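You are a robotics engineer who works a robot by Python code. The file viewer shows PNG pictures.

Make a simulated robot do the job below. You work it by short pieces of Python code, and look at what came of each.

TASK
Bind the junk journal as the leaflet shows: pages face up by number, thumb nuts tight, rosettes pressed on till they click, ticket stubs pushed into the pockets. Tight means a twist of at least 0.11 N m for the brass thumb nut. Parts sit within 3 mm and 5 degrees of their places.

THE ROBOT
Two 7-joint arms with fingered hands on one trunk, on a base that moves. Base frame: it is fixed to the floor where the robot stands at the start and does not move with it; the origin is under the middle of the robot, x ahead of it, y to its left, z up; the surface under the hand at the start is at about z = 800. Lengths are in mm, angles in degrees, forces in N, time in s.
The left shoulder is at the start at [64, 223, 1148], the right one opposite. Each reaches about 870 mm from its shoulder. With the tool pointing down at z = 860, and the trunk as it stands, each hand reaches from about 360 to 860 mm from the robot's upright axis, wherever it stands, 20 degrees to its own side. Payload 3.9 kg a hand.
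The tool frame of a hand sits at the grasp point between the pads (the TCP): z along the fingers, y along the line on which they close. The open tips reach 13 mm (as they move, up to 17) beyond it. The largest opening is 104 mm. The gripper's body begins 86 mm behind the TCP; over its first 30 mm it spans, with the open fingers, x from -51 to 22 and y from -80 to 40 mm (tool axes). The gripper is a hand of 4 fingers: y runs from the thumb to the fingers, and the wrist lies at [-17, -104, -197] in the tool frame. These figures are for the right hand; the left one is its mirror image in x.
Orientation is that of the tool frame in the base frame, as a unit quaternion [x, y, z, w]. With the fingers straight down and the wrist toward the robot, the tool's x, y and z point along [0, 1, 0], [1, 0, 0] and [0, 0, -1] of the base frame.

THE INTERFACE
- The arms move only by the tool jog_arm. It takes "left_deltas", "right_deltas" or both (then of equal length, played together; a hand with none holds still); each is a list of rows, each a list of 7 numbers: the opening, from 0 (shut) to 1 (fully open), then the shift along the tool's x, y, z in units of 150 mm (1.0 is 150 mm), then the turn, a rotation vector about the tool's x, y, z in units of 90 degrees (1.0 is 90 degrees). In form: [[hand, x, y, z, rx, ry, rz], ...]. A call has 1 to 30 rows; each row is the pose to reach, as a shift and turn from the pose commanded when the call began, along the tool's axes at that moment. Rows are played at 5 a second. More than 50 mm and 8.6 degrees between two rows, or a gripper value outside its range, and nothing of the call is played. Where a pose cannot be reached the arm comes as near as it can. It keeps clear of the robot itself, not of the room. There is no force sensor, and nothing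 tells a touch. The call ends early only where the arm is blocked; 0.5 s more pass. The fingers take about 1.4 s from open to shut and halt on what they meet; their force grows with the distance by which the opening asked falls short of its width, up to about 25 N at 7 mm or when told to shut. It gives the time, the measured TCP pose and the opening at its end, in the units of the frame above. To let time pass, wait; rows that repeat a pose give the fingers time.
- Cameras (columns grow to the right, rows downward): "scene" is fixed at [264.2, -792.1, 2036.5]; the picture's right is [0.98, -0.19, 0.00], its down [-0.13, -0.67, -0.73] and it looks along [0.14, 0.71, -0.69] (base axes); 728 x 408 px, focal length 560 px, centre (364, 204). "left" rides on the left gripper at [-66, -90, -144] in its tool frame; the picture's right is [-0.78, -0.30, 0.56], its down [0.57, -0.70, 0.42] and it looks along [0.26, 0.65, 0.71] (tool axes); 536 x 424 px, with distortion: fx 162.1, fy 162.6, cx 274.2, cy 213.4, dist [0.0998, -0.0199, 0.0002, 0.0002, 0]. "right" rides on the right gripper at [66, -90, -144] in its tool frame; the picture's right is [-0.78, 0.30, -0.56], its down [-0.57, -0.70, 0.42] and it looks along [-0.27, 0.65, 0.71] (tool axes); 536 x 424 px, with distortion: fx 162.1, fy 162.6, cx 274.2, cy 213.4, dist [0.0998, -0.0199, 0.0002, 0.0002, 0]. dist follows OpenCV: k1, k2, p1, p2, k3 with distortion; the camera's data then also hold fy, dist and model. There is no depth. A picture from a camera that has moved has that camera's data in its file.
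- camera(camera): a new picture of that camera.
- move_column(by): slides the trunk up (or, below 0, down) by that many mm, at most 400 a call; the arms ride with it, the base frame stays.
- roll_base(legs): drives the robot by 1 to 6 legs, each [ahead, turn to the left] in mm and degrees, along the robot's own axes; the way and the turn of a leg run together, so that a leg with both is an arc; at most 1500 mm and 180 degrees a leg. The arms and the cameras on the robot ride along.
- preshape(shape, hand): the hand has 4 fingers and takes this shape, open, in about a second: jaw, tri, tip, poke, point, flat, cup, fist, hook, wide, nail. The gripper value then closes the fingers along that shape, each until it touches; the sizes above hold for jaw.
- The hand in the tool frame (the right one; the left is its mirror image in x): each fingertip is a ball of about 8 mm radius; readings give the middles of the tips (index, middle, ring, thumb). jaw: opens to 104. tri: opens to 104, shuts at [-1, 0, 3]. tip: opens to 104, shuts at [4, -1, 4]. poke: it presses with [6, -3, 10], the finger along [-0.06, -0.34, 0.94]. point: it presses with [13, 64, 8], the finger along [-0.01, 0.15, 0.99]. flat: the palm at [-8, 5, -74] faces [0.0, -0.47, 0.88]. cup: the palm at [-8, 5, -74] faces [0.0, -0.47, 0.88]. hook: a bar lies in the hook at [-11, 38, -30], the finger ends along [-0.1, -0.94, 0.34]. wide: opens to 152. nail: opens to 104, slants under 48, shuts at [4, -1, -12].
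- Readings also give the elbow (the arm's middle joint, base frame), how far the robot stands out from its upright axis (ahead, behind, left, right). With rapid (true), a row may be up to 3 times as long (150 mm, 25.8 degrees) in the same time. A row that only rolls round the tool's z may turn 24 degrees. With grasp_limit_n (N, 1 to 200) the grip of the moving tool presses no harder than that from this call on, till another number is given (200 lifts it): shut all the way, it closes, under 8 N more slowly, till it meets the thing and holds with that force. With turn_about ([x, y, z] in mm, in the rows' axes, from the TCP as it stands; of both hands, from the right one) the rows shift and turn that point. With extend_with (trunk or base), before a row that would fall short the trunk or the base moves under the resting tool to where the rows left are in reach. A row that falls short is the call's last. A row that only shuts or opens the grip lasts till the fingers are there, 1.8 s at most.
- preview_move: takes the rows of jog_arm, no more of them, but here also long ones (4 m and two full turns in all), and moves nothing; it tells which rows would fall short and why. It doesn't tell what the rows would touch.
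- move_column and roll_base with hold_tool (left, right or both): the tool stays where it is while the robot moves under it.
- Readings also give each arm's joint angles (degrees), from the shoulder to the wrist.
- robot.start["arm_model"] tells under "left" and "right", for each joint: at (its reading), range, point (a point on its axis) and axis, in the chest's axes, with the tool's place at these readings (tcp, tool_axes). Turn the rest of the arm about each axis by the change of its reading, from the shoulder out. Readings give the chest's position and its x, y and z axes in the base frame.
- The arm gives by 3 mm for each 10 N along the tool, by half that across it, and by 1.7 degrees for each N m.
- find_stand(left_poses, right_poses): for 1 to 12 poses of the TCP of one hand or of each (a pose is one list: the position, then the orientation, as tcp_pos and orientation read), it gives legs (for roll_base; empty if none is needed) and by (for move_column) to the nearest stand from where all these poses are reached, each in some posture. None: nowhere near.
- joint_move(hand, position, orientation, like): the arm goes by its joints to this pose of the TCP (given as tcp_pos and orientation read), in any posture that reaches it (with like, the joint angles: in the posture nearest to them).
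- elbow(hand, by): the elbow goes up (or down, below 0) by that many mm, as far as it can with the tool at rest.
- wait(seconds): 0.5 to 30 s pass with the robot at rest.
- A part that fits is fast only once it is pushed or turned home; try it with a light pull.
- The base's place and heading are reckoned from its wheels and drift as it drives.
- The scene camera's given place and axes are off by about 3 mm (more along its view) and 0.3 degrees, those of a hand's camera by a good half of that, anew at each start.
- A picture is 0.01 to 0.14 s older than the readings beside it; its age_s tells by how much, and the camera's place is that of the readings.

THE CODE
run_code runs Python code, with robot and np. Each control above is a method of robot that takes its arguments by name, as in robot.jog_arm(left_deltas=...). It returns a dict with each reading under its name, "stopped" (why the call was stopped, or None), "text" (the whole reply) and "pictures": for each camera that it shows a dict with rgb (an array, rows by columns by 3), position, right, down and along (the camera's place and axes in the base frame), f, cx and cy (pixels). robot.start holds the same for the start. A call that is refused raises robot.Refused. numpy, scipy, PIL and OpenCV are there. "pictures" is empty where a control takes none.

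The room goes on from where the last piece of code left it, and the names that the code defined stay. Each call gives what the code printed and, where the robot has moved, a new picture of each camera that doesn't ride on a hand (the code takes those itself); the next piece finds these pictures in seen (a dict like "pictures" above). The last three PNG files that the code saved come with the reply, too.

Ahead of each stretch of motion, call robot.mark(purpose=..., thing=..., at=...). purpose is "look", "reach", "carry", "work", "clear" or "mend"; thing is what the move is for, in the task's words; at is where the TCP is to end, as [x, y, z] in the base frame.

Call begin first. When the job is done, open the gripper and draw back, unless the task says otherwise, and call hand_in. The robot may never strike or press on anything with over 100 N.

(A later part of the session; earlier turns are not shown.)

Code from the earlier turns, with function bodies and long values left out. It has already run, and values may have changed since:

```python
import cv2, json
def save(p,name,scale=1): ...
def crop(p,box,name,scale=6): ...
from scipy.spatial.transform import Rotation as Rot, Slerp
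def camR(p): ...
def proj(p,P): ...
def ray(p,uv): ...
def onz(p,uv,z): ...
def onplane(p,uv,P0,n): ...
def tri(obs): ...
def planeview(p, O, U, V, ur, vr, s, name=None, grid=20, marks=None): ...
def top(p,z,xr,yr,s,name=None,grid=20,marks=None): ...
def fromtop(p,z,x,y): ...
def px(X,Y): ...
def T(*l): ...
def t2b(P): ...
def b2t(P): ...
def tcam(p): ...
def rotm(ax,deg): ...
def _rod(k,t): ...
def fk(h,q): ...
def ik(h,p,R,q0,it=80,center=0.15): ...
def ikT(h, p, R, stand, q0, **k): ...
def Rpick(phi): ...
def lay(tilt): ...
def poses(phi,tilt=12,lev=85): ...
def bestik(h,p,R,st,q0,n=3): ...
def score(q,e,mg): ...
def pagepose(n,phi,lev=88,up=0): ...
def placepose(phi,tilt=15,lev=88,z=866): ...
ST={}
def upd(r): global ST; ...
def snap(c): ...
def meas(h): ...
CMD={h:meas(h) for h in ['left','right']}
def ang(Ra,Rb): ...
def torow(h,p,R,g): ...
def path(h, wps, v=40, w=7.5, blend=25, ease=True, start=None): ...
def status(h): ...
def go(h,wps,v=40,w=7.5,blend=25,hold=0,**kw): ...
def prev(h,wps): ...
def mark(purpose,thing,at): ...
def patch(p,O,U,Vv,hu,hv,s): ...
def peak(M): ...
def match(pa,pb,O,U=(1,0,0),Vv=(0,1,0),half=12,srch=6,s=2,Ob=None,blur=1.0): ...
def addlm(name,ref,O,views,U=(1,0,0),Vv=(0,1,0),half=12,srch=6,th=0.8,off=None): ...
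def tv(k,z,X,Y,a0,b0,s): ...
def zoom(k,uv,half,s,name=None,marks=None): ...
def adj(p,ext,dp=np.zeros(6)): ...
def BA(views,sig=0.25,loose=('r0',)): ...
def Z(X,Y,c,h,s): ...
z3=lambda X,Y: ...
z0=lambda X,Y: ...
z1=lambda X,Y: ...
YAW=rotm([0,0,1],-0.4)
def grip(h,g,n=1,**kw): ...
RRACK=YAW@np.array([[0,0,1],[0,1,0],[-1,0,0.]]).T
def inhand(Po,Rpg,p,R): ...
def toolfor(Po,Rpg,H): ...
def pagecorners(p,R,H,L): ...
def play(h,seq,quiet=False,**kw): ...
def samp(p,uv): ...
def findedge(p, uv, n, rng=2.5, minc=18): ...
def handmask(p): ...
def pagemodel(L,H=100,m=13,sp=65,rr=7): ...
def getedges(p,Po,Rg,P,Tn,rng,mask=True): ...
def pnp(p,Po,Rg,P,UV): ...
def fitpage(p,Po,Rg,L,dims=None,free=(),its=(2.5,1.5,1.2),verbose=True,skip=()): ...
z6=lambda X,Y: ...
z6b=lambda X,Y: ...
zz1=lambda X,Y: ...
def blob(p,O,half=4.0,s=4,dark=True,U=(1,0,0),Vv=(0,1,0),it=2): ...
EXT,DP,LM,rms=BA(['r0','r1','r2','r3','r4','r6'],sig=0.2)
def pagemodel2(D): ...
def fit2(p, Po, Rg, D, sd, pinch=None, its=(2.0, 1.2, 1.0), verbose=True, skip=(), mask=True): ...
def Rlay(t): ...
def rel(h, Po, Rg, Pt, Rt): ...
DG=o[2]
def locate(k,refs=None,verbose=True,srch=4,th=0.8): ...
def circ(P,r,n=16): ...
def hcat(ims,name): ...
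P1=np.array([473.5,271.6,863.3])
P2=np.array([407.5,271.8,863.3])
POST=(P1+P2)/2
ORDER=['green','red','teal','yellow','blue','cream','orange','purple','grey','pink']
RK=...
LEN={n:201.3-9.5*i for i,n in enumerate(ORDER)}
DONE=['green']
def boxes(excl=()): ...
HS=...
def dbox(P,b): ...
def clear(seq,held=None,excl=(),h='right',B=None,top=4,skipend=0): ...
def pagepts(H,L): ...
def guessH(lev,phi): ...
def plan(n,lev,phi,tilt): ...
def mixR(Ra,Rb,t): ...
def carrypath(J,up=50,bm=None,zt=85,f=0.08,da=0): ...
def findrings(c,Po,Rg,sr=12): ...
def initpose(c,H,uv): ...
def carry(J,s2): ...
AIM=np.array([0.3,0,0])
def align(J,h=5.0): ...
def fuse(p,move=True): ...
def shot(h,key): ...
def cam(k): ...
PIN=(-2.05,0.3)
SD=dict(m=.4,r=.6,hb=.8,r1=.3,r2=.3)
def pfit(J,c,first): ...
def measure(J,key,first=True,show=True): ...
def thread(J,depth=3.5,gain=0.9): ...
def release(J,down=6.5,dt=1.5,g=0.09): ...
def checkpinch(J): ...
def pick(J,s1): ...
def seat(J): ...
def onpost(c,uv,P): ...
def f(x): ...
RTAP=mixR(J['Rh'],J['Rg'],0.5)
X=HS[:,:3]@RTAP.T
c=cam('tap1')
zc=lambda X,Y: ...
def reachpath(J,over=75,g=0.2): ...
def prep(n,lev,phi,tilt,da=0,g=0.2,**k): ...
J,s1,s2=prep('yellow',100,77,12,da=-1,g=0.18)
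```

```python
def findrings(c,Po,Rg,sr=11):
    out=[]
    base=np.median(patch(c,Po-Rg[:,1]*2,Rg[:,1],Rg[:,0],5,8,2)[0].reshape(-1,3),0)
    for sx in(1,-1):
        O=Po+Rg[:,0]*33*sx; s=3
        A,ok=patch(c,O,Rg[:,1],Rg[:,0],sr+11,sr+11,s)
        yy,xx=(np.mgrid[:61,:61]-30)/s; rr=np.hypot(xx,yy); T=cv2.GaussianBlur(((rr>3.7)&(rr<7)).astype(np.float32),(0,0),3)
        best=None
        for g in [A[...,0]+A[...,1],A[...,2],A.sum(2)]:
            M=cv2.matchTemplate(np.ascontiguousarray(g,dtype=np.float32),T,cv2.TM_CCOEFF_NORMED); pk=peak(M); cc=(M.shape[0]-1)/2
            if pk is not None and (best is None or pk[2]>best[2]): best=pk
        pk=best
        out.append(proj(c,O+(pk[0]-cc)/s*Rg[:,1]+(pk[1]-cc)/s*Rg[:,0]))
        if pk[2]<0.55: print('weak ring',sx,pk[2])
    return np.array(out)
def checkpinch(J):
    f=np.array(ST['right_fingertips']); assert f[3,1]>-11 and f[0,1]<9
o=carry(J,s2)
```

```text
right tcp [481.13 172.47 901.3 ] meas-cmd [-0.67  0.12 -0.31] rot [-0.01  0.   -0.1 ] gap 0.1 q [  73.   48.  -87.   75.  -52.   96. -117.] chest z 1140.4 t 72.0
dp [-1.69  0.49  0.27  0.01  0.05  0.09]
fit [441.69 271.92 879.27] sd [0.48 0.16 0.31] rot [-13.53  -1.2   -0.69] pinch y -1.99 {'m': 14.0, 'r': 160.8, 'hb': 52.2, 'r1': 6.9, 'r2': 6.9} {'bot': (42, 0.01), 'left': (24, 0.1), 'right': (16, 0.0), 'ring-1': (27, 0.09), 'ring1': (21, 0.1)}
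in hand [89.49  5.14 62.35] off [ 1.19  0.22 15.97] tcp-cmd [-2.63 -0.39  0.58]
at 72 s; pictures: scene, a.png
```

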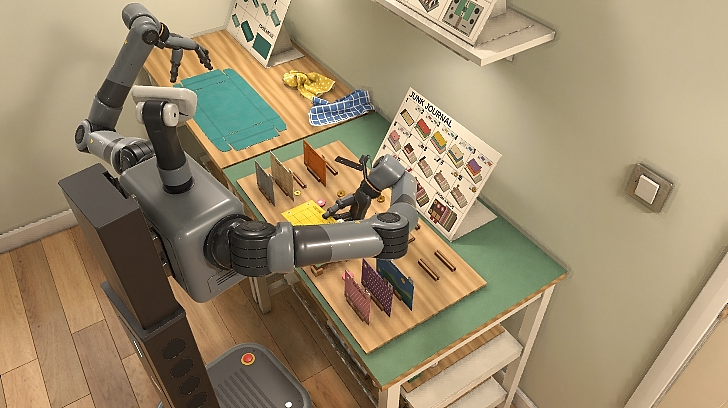

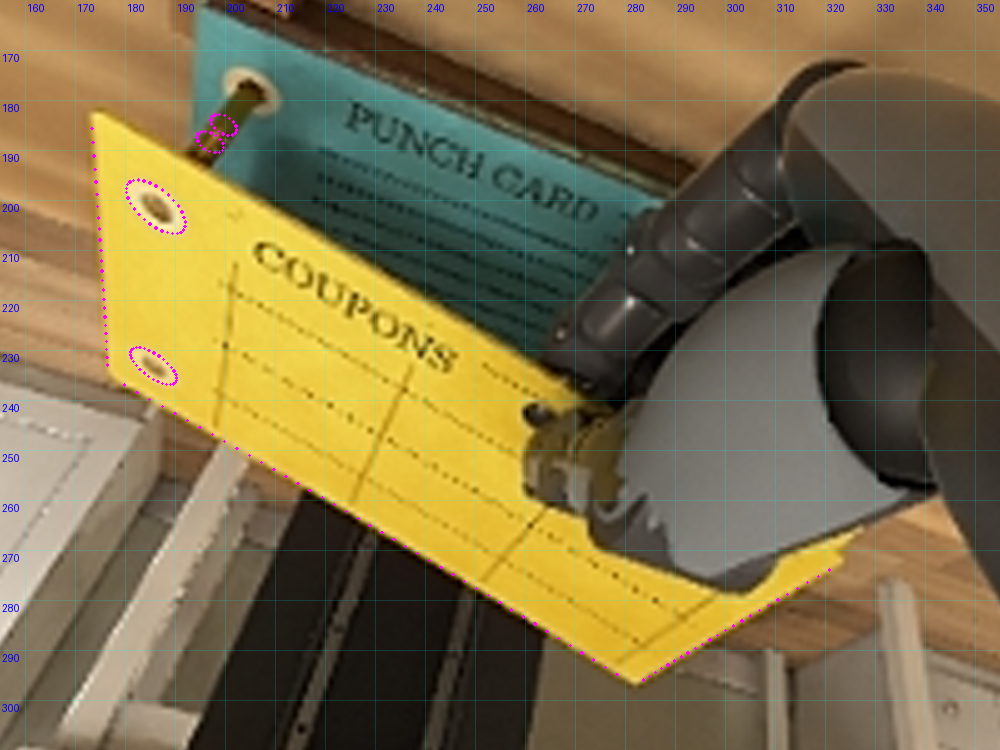

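```python
seat(J)
```

```text
right tcp [480.67 170.06 888.4 ] meas-cmd [-1.31 -1.77  1.31] rot [-0.23 -0.08  0.21] gap 0.1 q [  71.   47.  -87.   73.  -52.   95. -120.] chest z 1140.4 t 73.1
dp [-0.97  1.06 -0.01 -0.01 -0.   -0.02]
fit [440.7  271.36 867.05] sd [0.49 0.17 0.3 ] rot [-12.24  -0.16  -0.09] pinch y -2.00 {'m': 14.0, 'r': 160.8, 'hb': 52.1, 'r1': 6.9, 'r2': 6.9} {'bot': (42, 0.01), 'left': (24, 0.09), 'right': (16, 0.01), 'ring-1': (30, 0.09), 'ring1': (19, 0.09)}
in hand [89.47  5.1  62.28] off [ 0.2  -0.34  3.75] tcp-cmd [-2.65 -0.57 -0.1 ]
corr [-0.07  0.15 -0.49] 7.25273150834073
right tcp [480.09 171.27 878.6 ] meas-cmd [-1.82 -0.7  -0.75] rot [-0.23  0.06  0.32] gap 0.1 q [  70.   46.  -87.   72.  -52.   95. -121.] chest z 1140.4 t 74.4
at 74 s; pictures: scene, b.png
```

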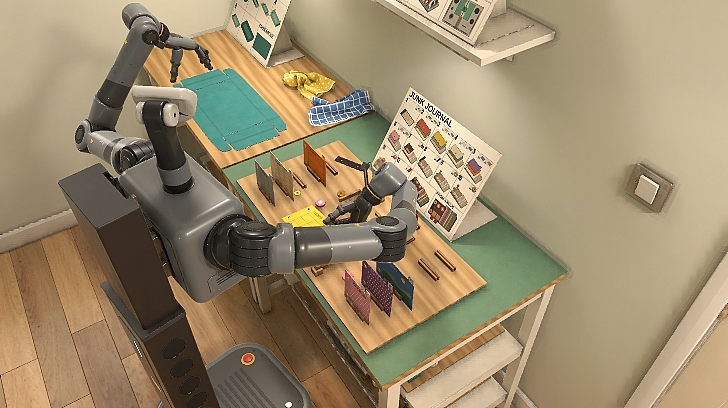

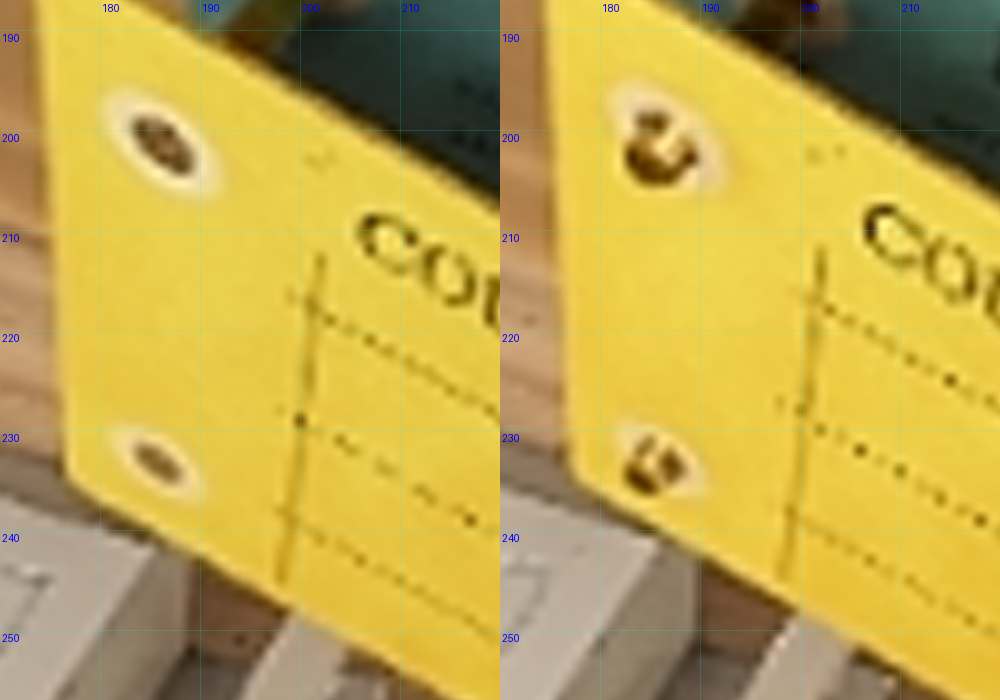

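```python
def release(J,down=9,dt=1.0,pitch=-2,g=0.09):
    p0,R0=CMD['right']; Pn=np.r_[POST[:2],POST[2]-3.5]
    p,R=rel('right',Pn,Rlay(J['tilt']),Pn-[0,0,down],rotm([0,1,0],pitch)@Rlay(J['tilt']+dt)); print('release tcp',p)
    play('right',[(p0+(p-p0)*t,mixR(R0,R,t),0) for t in(.35,.7,1)],quiet=True)
    mark('clear','page %d (%s)'%(ORDER.index(J['n'])+1,J['n']),p-R[:,2]*45+[0,0,25])
    grip('right',g)
    DONE.append(J['n'])
    go('right',[(p-R[:,2]*30,R,g),(p-R[:,2]*45+[0,0,25],R,0.2)],v=14,blend=8)
    k=J['n']+'5'; shot('right',k); zoom(k,(260,225),(110,95),4,'c.png')
release(J)
J,s1,s2=prep('blue',100,72,12,da=-1)
```

```text
release tcp [481.15 172.33 873.52]
right tcp [478.52 171.92 874.8 ] meas-cmd [-2.63 -0.41  1.28] rot [-0.13  0.21  0.01] gap 9.3 q [  70.   46.  -87.   73.  -53.   94. -120.] chest z 1140.4 t 76.3
[[7.5, 13.1, 3.6], [-11.1, 11.6, 3.8], [-30.3, 11.4, -0.4], [0.0, -13.4, 2.3]]
right tcp [523.09 163.29 905.3 ] meas-cmd [-1.41  1.43  0.82] rot [-0.08  0.13 -0.16] gap 21.1 q [  74.   44.  -86.   64.  -52.  101. -123.] chest z 1140.4 t 77.9
14 19 [ 533.   -118.85  903.  ] [481.8  172.35 901.61]
[(('hand', 'purpletab'), (14.0, 10)), (('hand', 'purple'), (23.1, 10)), (('hand', 'pinktab'), (68.6, 10)), (('hand', 'board'), (72.7, 10))]
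[(('held', 'post0'), (17.7, 17)), (('held', 'post1'), (17.7, 17)), (('hand', 'stack'), (19.6, 17)), (('held', 'purple'), (35.2, 4)), (('hand', 'board'), (35.5, 17)), (('hand', 'purpletab'), (35.7, 0))]
every row is in reach
right fingertips at the last pose, as now bent (base frame): [[377.0, 348.0, 882.0], [378.0, 329.0, 884.0], [383.0, 310.0, 886.0], [373.0, 344.0, 920.0]]
at 78 s; pictures: scene, c.png
```

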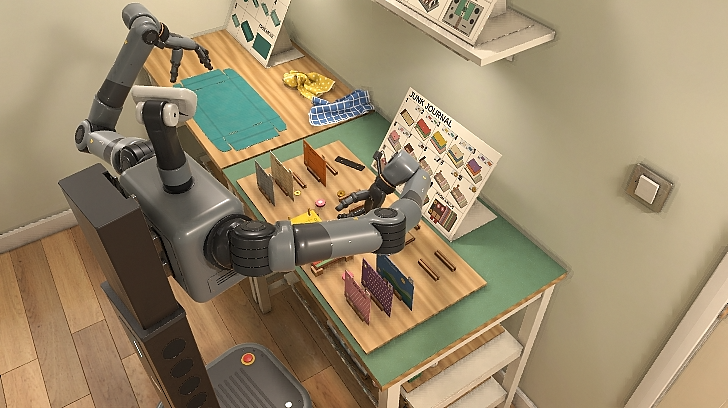

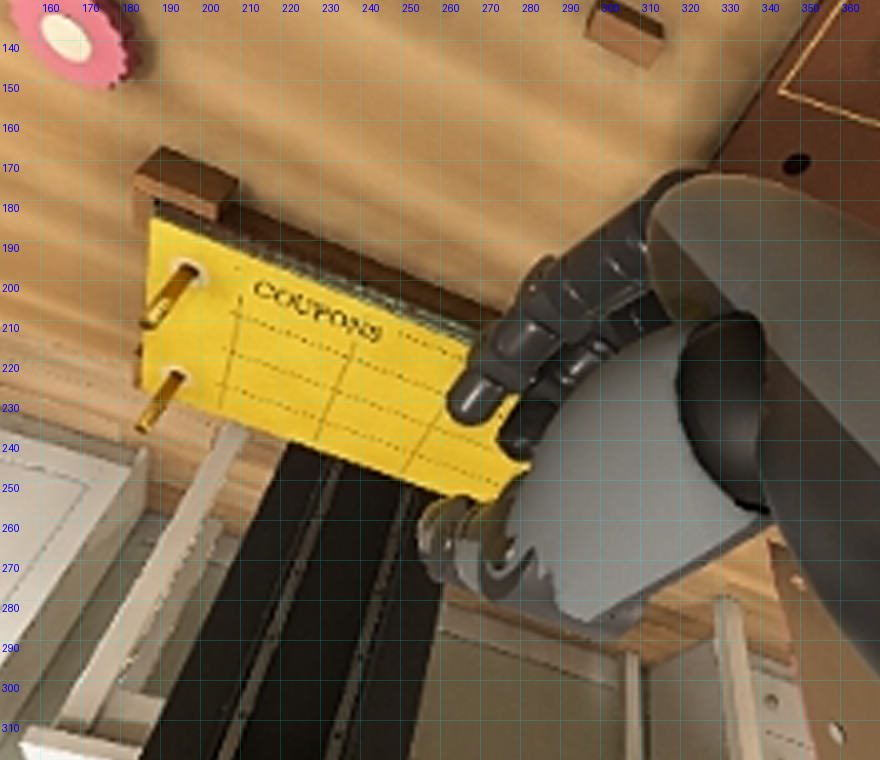

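```python
pick(J,s1)
r=prev('right',s2)
assert 'every row is in reach' in r['text']
o=carry(J,s2)
```

```text
right tcp [ 530.27 -120.03  902.7 ] meas-cmd [-2.73 -1.18 -0.3 ] rot [-0.17  0.1  -0.04] gap 21.4 q [  64.  128.  -96.  128.  -75.   16. -161.] chest z 1139.4 t 81.2
right tcp [ 530.81 -120.03  902.6 ] meas-cmd [-2.19 -1.18 -0.4 ] rot [-0.19 -0.07  0.03] gap 0.2 q [  64.  128.  -96.  128.  -75.   16. -162.] chest z 1140.1 t 82.9
[[7.2, 4.3, 3.1], [-11.5, 5.3, 3.3], [-29.8, 3.7, 1.0], [-0.5, -8.6, 2.2]]
every row is in reach
right fingertips at the last pose, as now bent (base frame): [[376.0, 349.0, 896.0], [377.0, 331.0, 897.0], [380.0, 312.0, 900.0], [376.0, 343.0, 909.0]]
right tcp [480.67 171.9  900.7 ] meas-cmd [-1.13 -0.45 -0.91] rot [-0.14 -0.06 -0.28] gap 0.2 q [  68.   50.  -80.   78.  -54.   94. -112.] chest z 1140.2 t 87.6
dp [-0.82  1.1   0.86  0.03  0.02  0.07]
fit [441.14 271.37 880.71] sd [0.49 0.2  0.32] rot [-13.26   0.94  -0.63] pinch y -2.23 {'m': 14.1, 'r': 151.9, 'hb': 52.2, 'r1': 6.9, 'r2': 7.0} {'bot': (40, 0.08), 'left': (24, 0.09), 'right': (13, 0.02), 'ring-1': (30, 0.08), 'ring1': (26, 0.02)}
in hand [81.9   2.55 70.52] off [ 0.64 -0.33 17.41] tcp-cmd [-2.28  0.08 -0.33]
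at 88 s; pictures: scene, c.png, a.png
```

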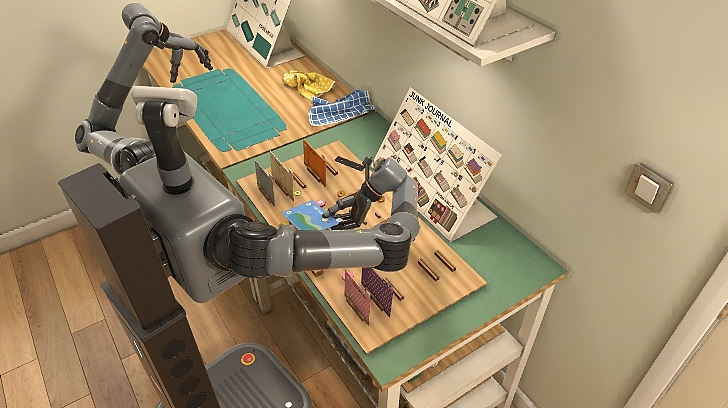

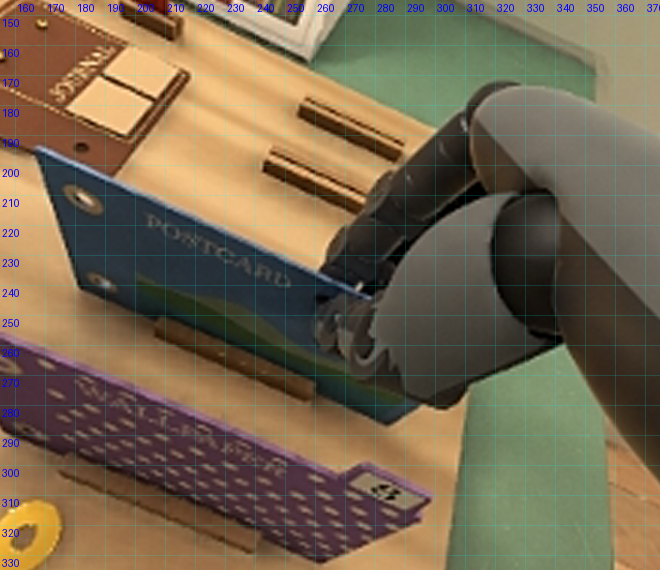

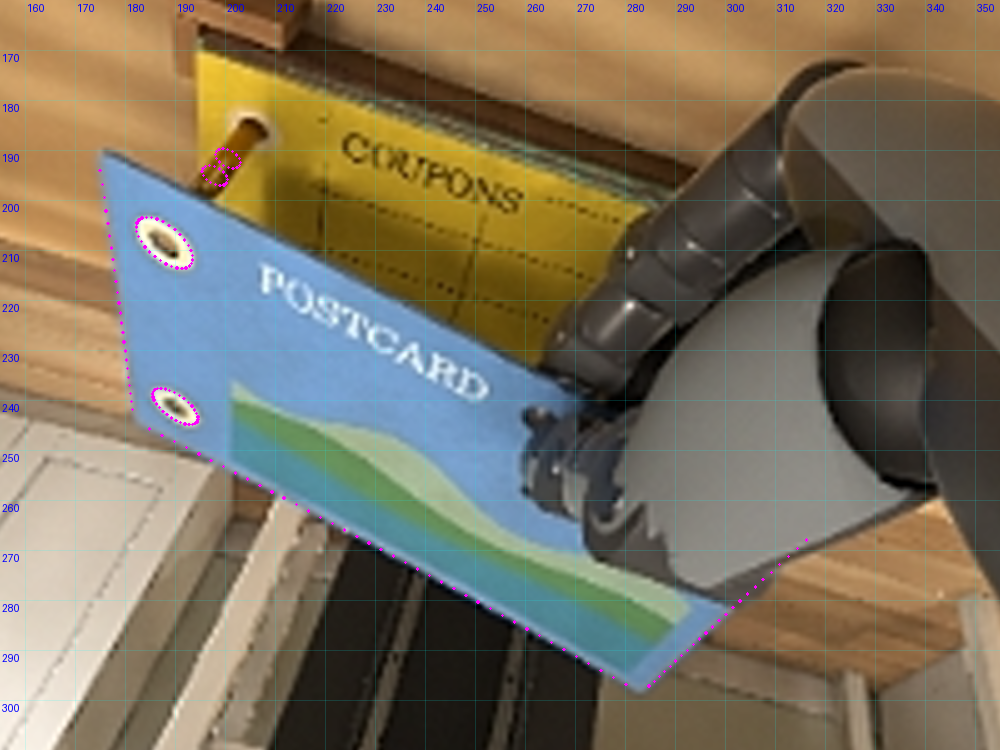

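```python
def seat1(J,depth=3.5):
    p,R=rel('right',J['Po'],J['Rp'],POST+AIM+[0,0,5.5],Rlay(J['tilt']))
    p0,R0=CMD['right']; d=p-p0; T_=5.5+depth
    seq=[(p0+d*[.8,.8,.45],mixR(R0,R,.8),0),(p0+d*[1,1,.85],R,0)]+[(p-[0,0,T_*f],R,0) for f in (0.05,0.3,0.58,0.85,1.0)]
    play('right',seq); k=J['n']+'4'; shot('right',k)
    hcat([zoom(J['n']+'2',(198,222),(30,38),9),zoom(k,(198,222),(30,38),9)],'b.png')
seat1(J)
```

```text
right tcp [481.15 173.32 878.2 ] meas-cmd [-0.91  0.71 -0.95] rot [ 0.16 -0.11 -0.09] gap 0.2 q [  66.   49.  -81.   76.  -56.   92. -115.] chest z 1140.2 t 89.3
at 89 s; pictures: scene, b.png
```

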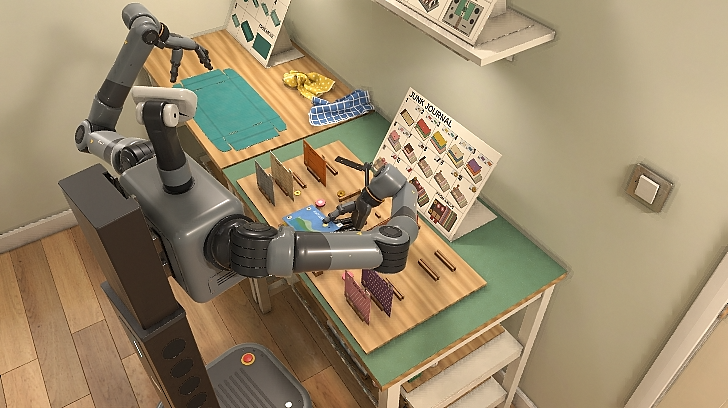

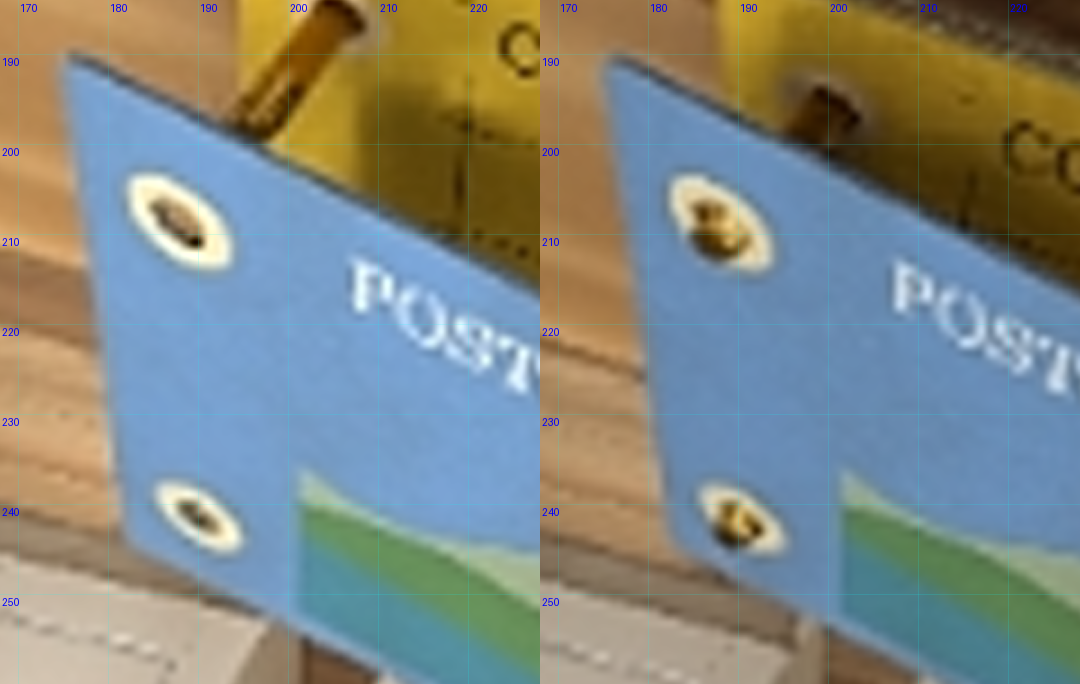

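```python
c=cam('blue2'); 
def stackz(k,z0):
    c=cam(k); best=[]
    for P in (P1,P2):
        zs=np.arange(z0-6,z0+6.01,0.2); sc=[]
        for z in zs:
            t=np.radians(np.arange(0,360,10)); t=t[np.cos(t-np.arctan2(*(c['position']-P)[1::-1]))>-0.5]
            u=np.c_[np.cos(t),np.sin(t),0*t]; O=np.r_[P[:2],z]
            a=samp(c,proj(c,O+5.8*u)); b=samp(c,proj(c,O+8.2*u)); sc.append(np.linalg.norm(a-b,axis=1).mean())
        best.append(round(float(zs[np.argmax(sc)]),1))
    return best
for k,z in [('r10',832),('red2',832),('red5',834),('teal2',834),('yellow2',836),('yellow5',838),('blue2',838)]:
    if k not in DP: locate(k,verbose=False)
    print(k,stackz(k,z))
release(J,down=8)
def guessH(lev,phi,zg=903):
    R=YAW@Rpick(phi); Rg=RRACK@Rot.from_rotvec(np.radians([-4.7,5.4,1.2])).as_matrix()
    return R.T@(np.array([-1.5,0,0])+Rg@np.array([-(zg-864),lev,0])),R.T@Rg
def plan(n,lev,phi,tilt,zg=903):
    a,b=RK[n]; L=LEN[n]
    pg=np.array([a+4.5,b+L/2-14-lev,zg]); Rg=YAW@Rpick(phi); H=guessH(lev,phi,zg)
    ph,Rh=toolfor(POST+[0,0,18],Rlay(tilt),H)
    return dict(n=n,pg=pg,Rg=Rg,H=H,ph=ph,Rh=Rh,L=L,tilt=tilt)
def prep(n,lev,phi,tilt,da=0,g=0.2,zg=903,**k):
    J=plan(n,lev,phi,tilt,zg); J['ph']=J['ph']+[2.2,-0.6,0.5]; J['pg']=J['pg']+[da,0,0]
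    s1=reachpath(J,g=g); s2=carrypath(J,**k); print(len(s1),len(s2),J['pg'],J['ph'])
    clear(s1[2:],excl=[n]); clear(s2,pagepts(J['H'],J['L']),excl=[n],top=6)
    r=prev('right',(s1+s2)[::-2][::-1][:30]); return J,s1,s2
J,s1,s2=prep('cream',100,78,12,zg=907.5,g=0.22)
```

```text
r10 [833.8, 830.6]
red2 [834.6, 831.0]
red5 [832.4, 832.2]
teal2 [832.4, 836.0]
yellow2 [833.6, 830.0]
yellow5 [838.2, 837.8]
blue2 [838.6, 832.2]
release tcp [481.31 172.96 874.31]
right tcp [480.84 173.88 874.5 ] meas-cmd [-0.46  0.92  0.19] rot [-0.07  0.07 -0.09] gap 8.1 q [  67.   49.  -81.   78.  -57.   91. -114.] chest z 1140.2 t 91.6
[[8.3, 10.7, 3.6], [-11.0, 10.7, 4.4], [-30.5, 8.8, -0.3], [0.3, -12.6, 2.7]]
right tcp [521.79 159.06 906.5 ] meas-cmd [-1.52  0.05 -0.94] rot [-0.15  0.04 -0.04] gap 18.6 q [  70.   49.  -80.   70.  -56.   98. -118.] chest z 1140.2 t 93.2
14 18 [476.5 410.9 907.5] [486.   172.95 901.11]
[(('hand', 'greytab'), (18.3, 10)), (('hand', 'grey'), (27.9, 10)), (('hand', 'orangetab'), (54.7, 10)), (('hand', 'orange'), (59.0, 10))]
[(('held', 'post0'), (17.4, 16)), (('held', 'post1'), (17.4, 16)), (('hand', 'stack'), (22.9, 16)), (('hand', 'board'), (34.3, 16)), (('held', 'stack'), (35.6, 2)), (('hand', 'greytab'), (38.5, 0))]
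every row is in reach
right fingertips at the last pose, as now bent (base frame): [[380.0, 350.0, 882.0], [383.0, 332.0, 884.0], [390.0, 313.0, 885.0], [377.0, 346.0, 919.0]]
at 93 s; pictures: scene, c.png
```

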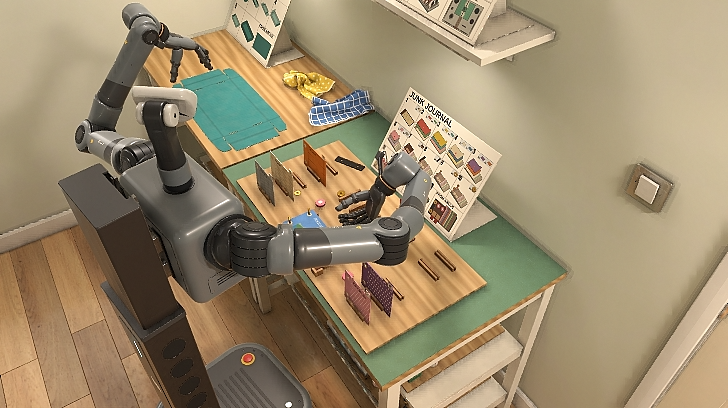

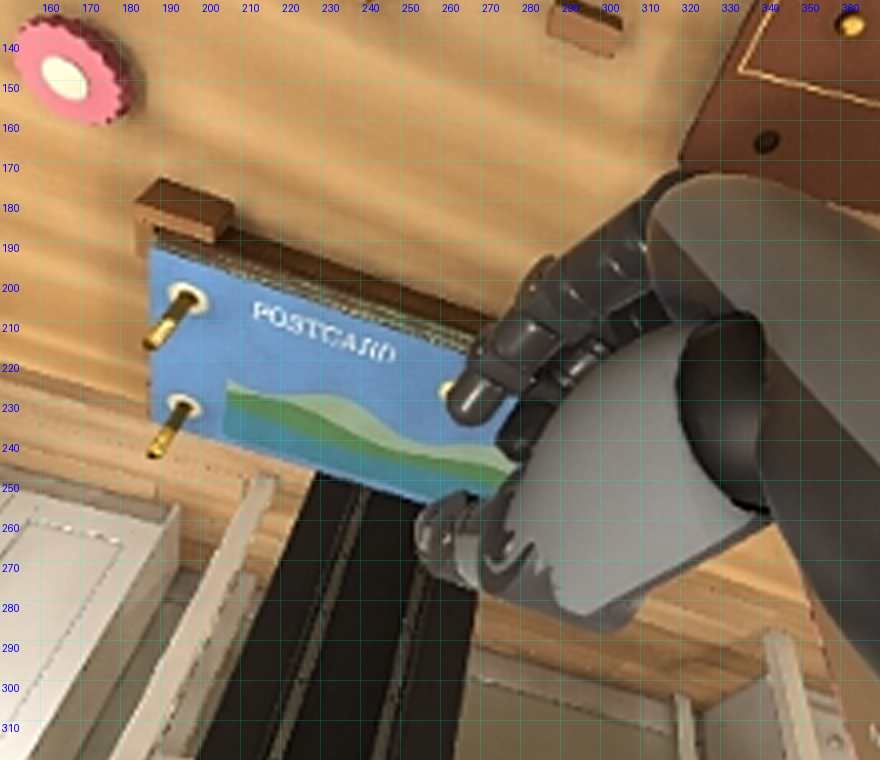

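```python
pick(J,s1); o=carry(J,s2)
```

```text
right tcp [474.95 409.94 906.7 ] meas-cmd [-1.55 -0.96 -0.8 ] rot [ 0.07 -0.05  0.14] gap 20.5 q [ 106.   17.  -90.   93. -116.   74.  -61.] chest z 1139.7 t 96.5
right tcp [475.18 409.96 907.  ] meas-cmd [-1.32 -0.94 -0.5 ] rot [0.16 0.   0.3 ] gap 0.2 q [ 106.   17.  -90.   93. -116.   74.  -62.] chest z 1139.7 t 97.8
[[7.1, 5.6, 4.4], [-10.9, 5.7, 2.5], [-30.5, 6.0, 0.9], [0.4, -6.6, 2.1]]
right tcp [483.53 173.32 901.7 ] meas-cmd [-2.47  0.37  0.59] rot [ 0.24  0.1  -0.13] gap 0.2 q [  75.   47.  -90.   73.  -49.   95. -120.] chest z 1142.4 t 101.9
dp [-0.63  0.79 -0.42 -0.08 -0.03  0.01]
weak ring 1 0.423417
weak ring -1 0.54462326
fit [445.17 274.8  884.71] sd [0.71 0.27 0.43] rot [-10.29   0.08  -0.61] pinch y -2.51 {'m': 14.2, 'r': 143.5, 'hb': 52.0, 'r1': 7.1, 'r2': 7.5} {'bot': (28, 0.62), 'left': (1, 0.14), 'right': (11, 0.09), 'ring-1': (22, 0.2), 'ring1': (11, 0.24)}
in hand [91.61 -0.29 61.  ] off [ 4.67  3.1  21.41] tcp-cmd [-2.64 -0.11 -0.28]
at 102 s; pictures: scene, c.png, a.png
```

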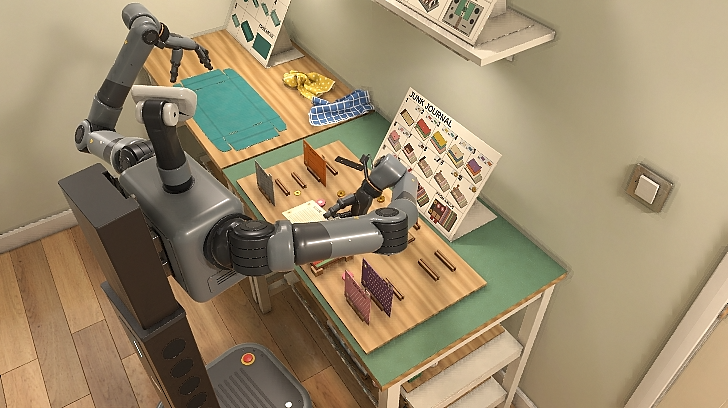

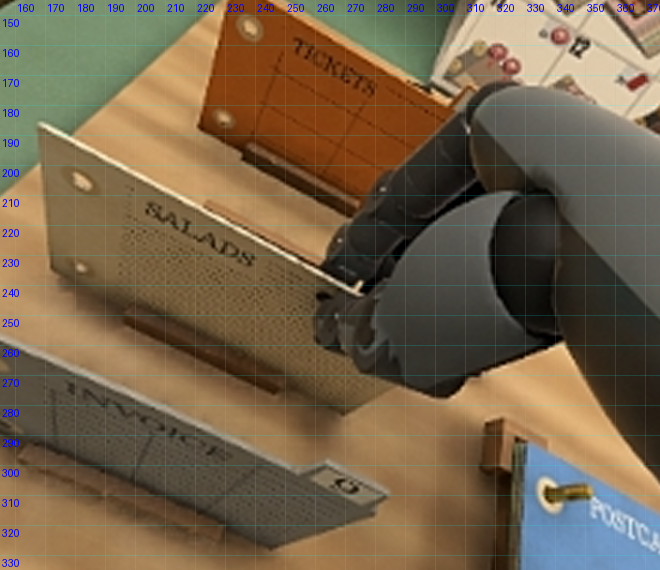

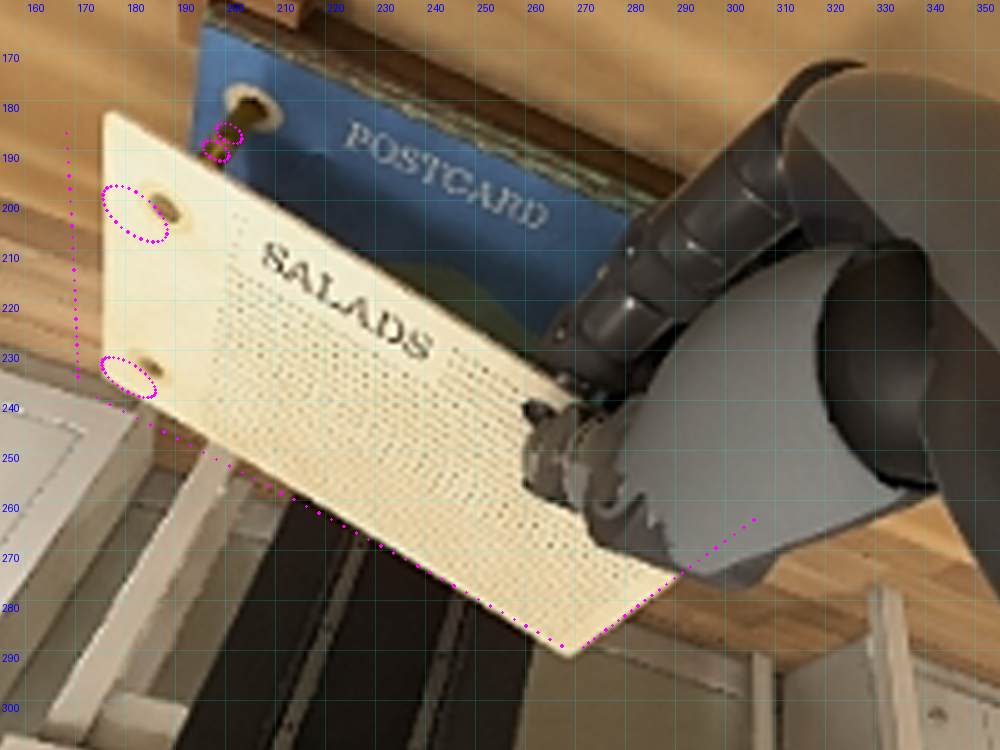

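```python
c=cam('cream2'); J['H']=guessH(100,78,907.5)
zc=lambda X,Y:Z(X,Y,(255,235),(100,75),5)
Po,Rg=initpose(c,J['H'],np.array([zc(164,208),zc(149,367)]))
D=dict(DG); D.update(m=14,ht=52.3,hb=52.25,r=189.6-9.5*5)
outs=[]
for rr in (3.4,6.9):
    D.update(r1=rr,r2=rr)
    findedge.__defaults__=(2.5,18 if rr<5 else 5)
    o=fit2(c,Po,Rg,D,SD,PIN,its=(2,1.2,1,1),skip=('top',)); outs.append(o); Po,Rg=o[:2]
findedge.__defaults__=(2.5,18)
hcat([zoom('cream2',(190,220),(25,35),12,None,o[3]) for o in outs],'a.png')
```

```text
fit [444.16 271.91 879.53] sd [0.49 0.16 0.32] rot [-13.07  -0.11  -1.13] pinch y -1.86 {'m': 14.2, 'r': 141.3, 'hb': 52.4, 'r1': 3.5, 'r2': 3.4} {'bot': (38, 0.0), 'left': (24, 0.0), 'right': (12, 0.01), 'ring-1': (30, 0.01), 'ring1': (30, 0.01)}
fit [444.39 271.87 879.58] sd [0.52 0.17 0.33] rot [-13.03  -0.2   -1.23] pinch y -1.87 {'m': 14.2, 'r': 141.4, 'hb': 52.6, 'r1': 6.7, 'r2': 6.8} {'bot': (38, 0.01), 'left': (24, 0.0), 'right': (12, 0.05), 'ring-1': (29, 0.31), 'ring1': (15, 0.08)}
at 102 s; pictures: a.png
```

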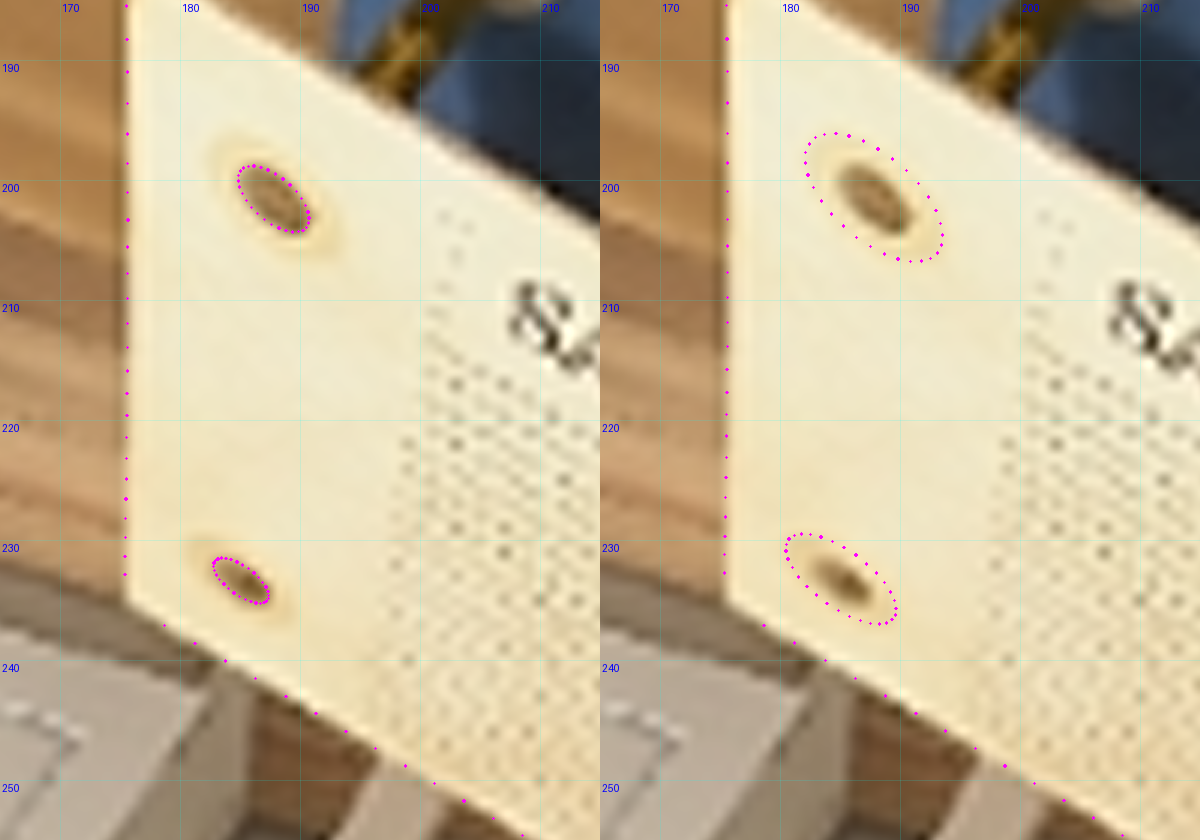

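```python
o=outs[0]; J['Po'],J['Rp']=o[0]-[0.2,0,0.1],o[1]; J['H']=inhand(o[0],o[1],c['tcp'],c['R']); print(J['H'][0])
seat1(J)
```

```text
[89.1   5.1  61.96]
right tcp [482.98 174.09 879.  ] meas-cmd [-1.5   1.06 -0.47] rot [-0.23 -0.09 -0.04] gap 0.2 q [  74.   45.  -92.   71.  -49.   94. -123.] chest z 1143.0 t 103.7
at 104 s; pictures: scene, b.png
```

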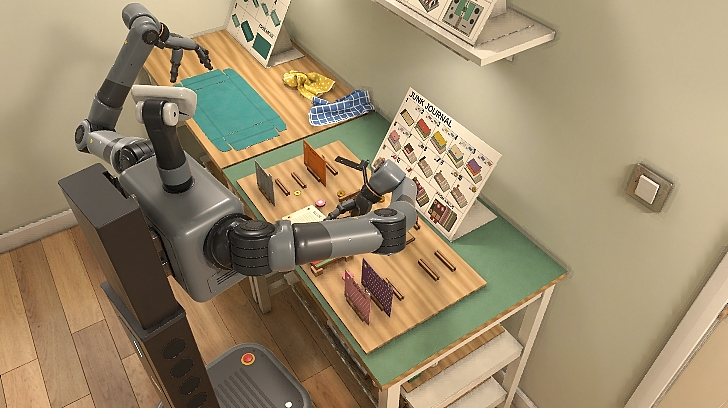

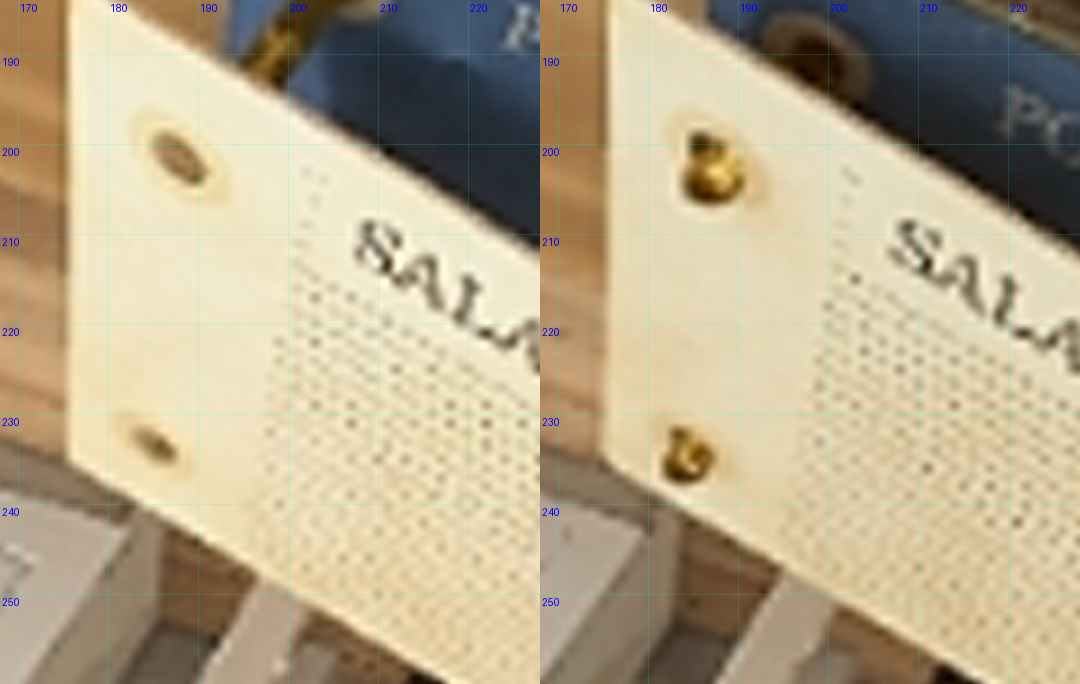

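```python
release(J,down=7.5)
J,s1,s2=prep('orange',94,78,12,zg=907.5,g=0.24)
```

```text
release tcp [483.71 173.39 875.2 ]
right tcp [483.18 173.25 875.1 ] meas-cmd [-0.53 -0.14 -0.1 ] rot [ 0.09 -0.1   0.02] gap 7.7 q [  74.   46.  -92.   72.  -51.   92. -122.] chest z 1143.0 t 106.0
[[7.6, 11.7, 3.5], [-10.2, 11.6, 2.9], [-30.4, 7.9, 0.1], [1.5, -10.9, 2.4]]
right tcp [526.96 165.05 905.3 ] meas-cmd [-0.33  0.62 -1.66] rot [ 0.09 -0.1   0.02] gap 19.8 q [  77.   44.  -91.   63.  -50.   99. -126.] chest z 1142.9 t 107.6
14 18 [597.   412.15 907.5 ] [486.02 178.82 899.86]
[(('hand', 'board'), (80.3, 10)), (('hand', 'stack'), (90.2, 0)), (('hand', 'cover'), (96.2, 0)), (('hand', 'post0'), (102.8, 0))]
[(('held', 'post0'), (17.4, 16)), (('held', 'post1'), (17.4, 16)), (('hand', 'stack'), (21.2, 16)), (('hand', 'board'), (33.0, 16)), (('held', 'stack'), (36.2, 16)), (('hand', 'cover'), (43.4, 16))]
every row is in reach
right fingertips at the last pose, as now bent (base frame): [[378.0, 356.0, 881.0], [381.0, 337.0, 883.0], [387.0, 318.0, 884.0], [375.0, 351.0, 918.0]]
at 108 s; pictures: scene, c.png
```

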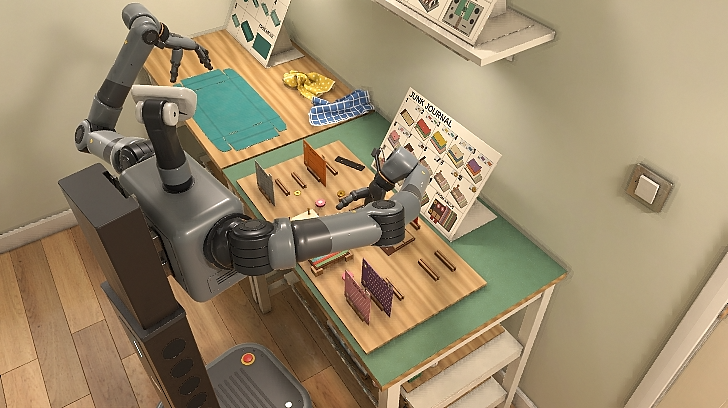

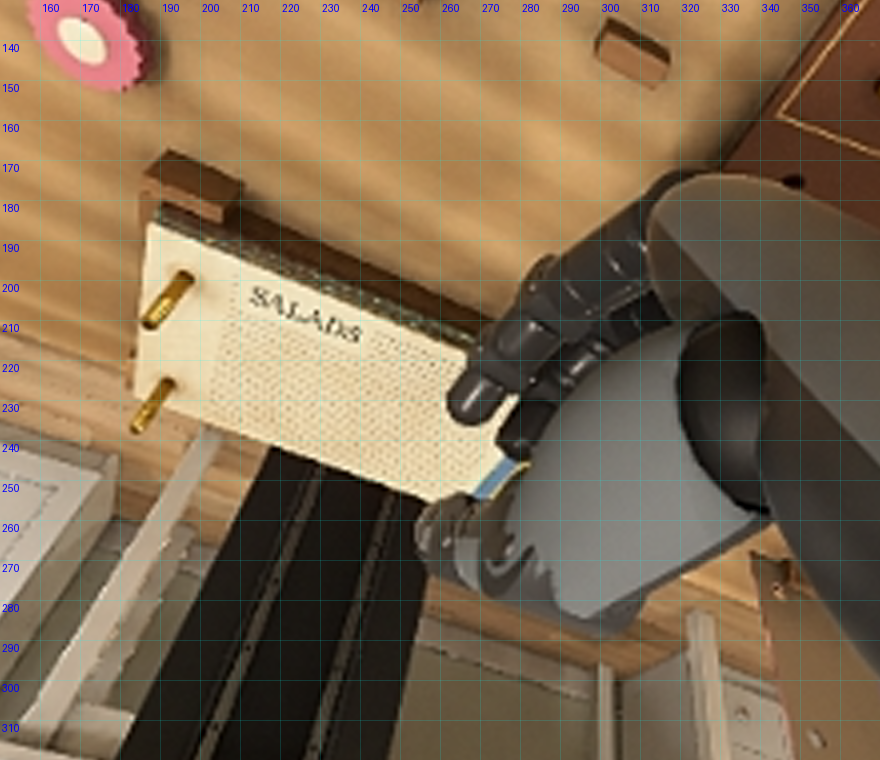

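```python
pick(J,s1); o=carry(J,s2)
```

```text
right tcp [595.86 412.78 907.6 ] meas-cmd [-1.14  0.63  0.1 ] rot [-0.03 -0.11  0.13] gap 23.8 q [ 108.   18. -100.   74. -106.   58.  -77.] chest z 1142.7 t 110.8
right tcp [595.95 412.74 907.4 ] meas-cmd [-1.05  0.59 -0.1 ] rot [-0.03 -0.12  0.29] gap 0.0 q [ 108.   18. -100.   74. -106.   58.  -77.] chest z 1142.7 t 112.3
[[7.4, 3.6, 4.9], [-11.2, 3.5, 3.4], [-30.2, 4.3, -0.7], [0.5, -8.3, 1.9]]
right tcp [484.46 178.99 899.5 ] meas-cmd [-1.56  0.17 -0.36] rot [-0.05  0.27  0.37] gap 0.0 q [  82.   46. -102.   73.  -41.   91. -124.] chest z 1140.3 t 116.4
dp [-0.1   1.36  0.46 -0.05 -0.02  0.02]
fit [437.92 272.74 883.96] sd [0.51 0.14 0.31] rot [-11.53   1.13   0.42] pinch y -2.19 {'m': 14.3, 'r': 132.8, 'hb': 52.0, 'r1': 7.0, 'r2': 6.9} {'bot': (35, 0.07), 'left': (24, 0.1), 'right': (12, 0.08), 'ring-1': (28, 0.1), 'ring1': (28, 0.09)}
in hand [81.69 -0.14 65.83] off [-2.58  1.04 20.66] tcp-cmd [-2.24  0.96  0.26]
at 116 s; pictures: scene, c.png, a.png
```

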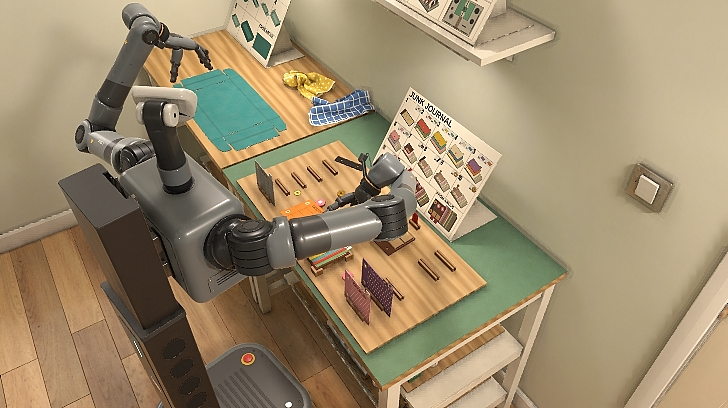

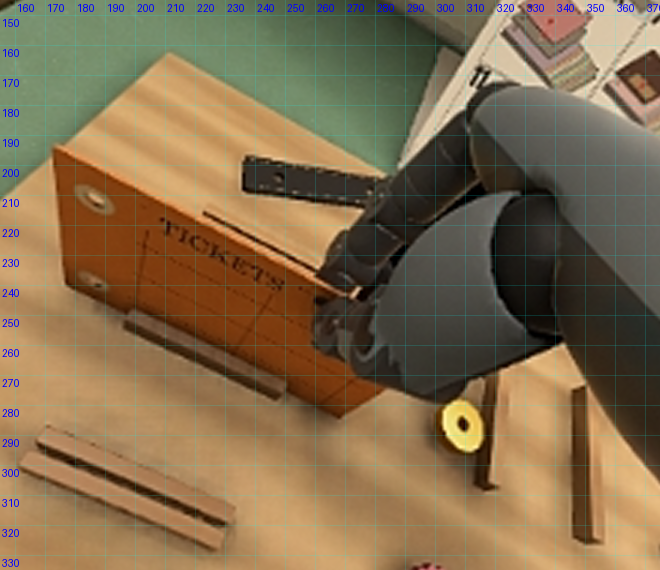

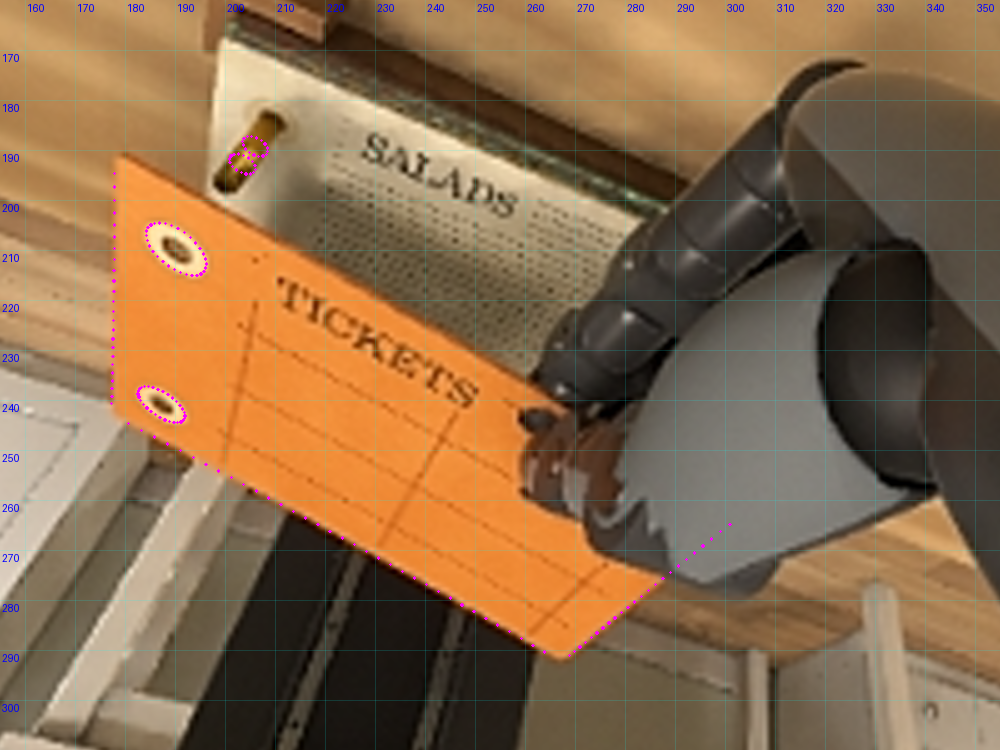

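```python
seat1(J)
```

```text
right tcp [486.55 178.02 877.7 ] meas-cmd [-1.18  0.52  0.27] rot [ 0.05  0.24 -0.04] gap 0.0 q [  81.   45. -102.   72.  -42.   89. -124.] chest z 1140.3 t 118.0
at 118 s; pictures: scene, b.png
```

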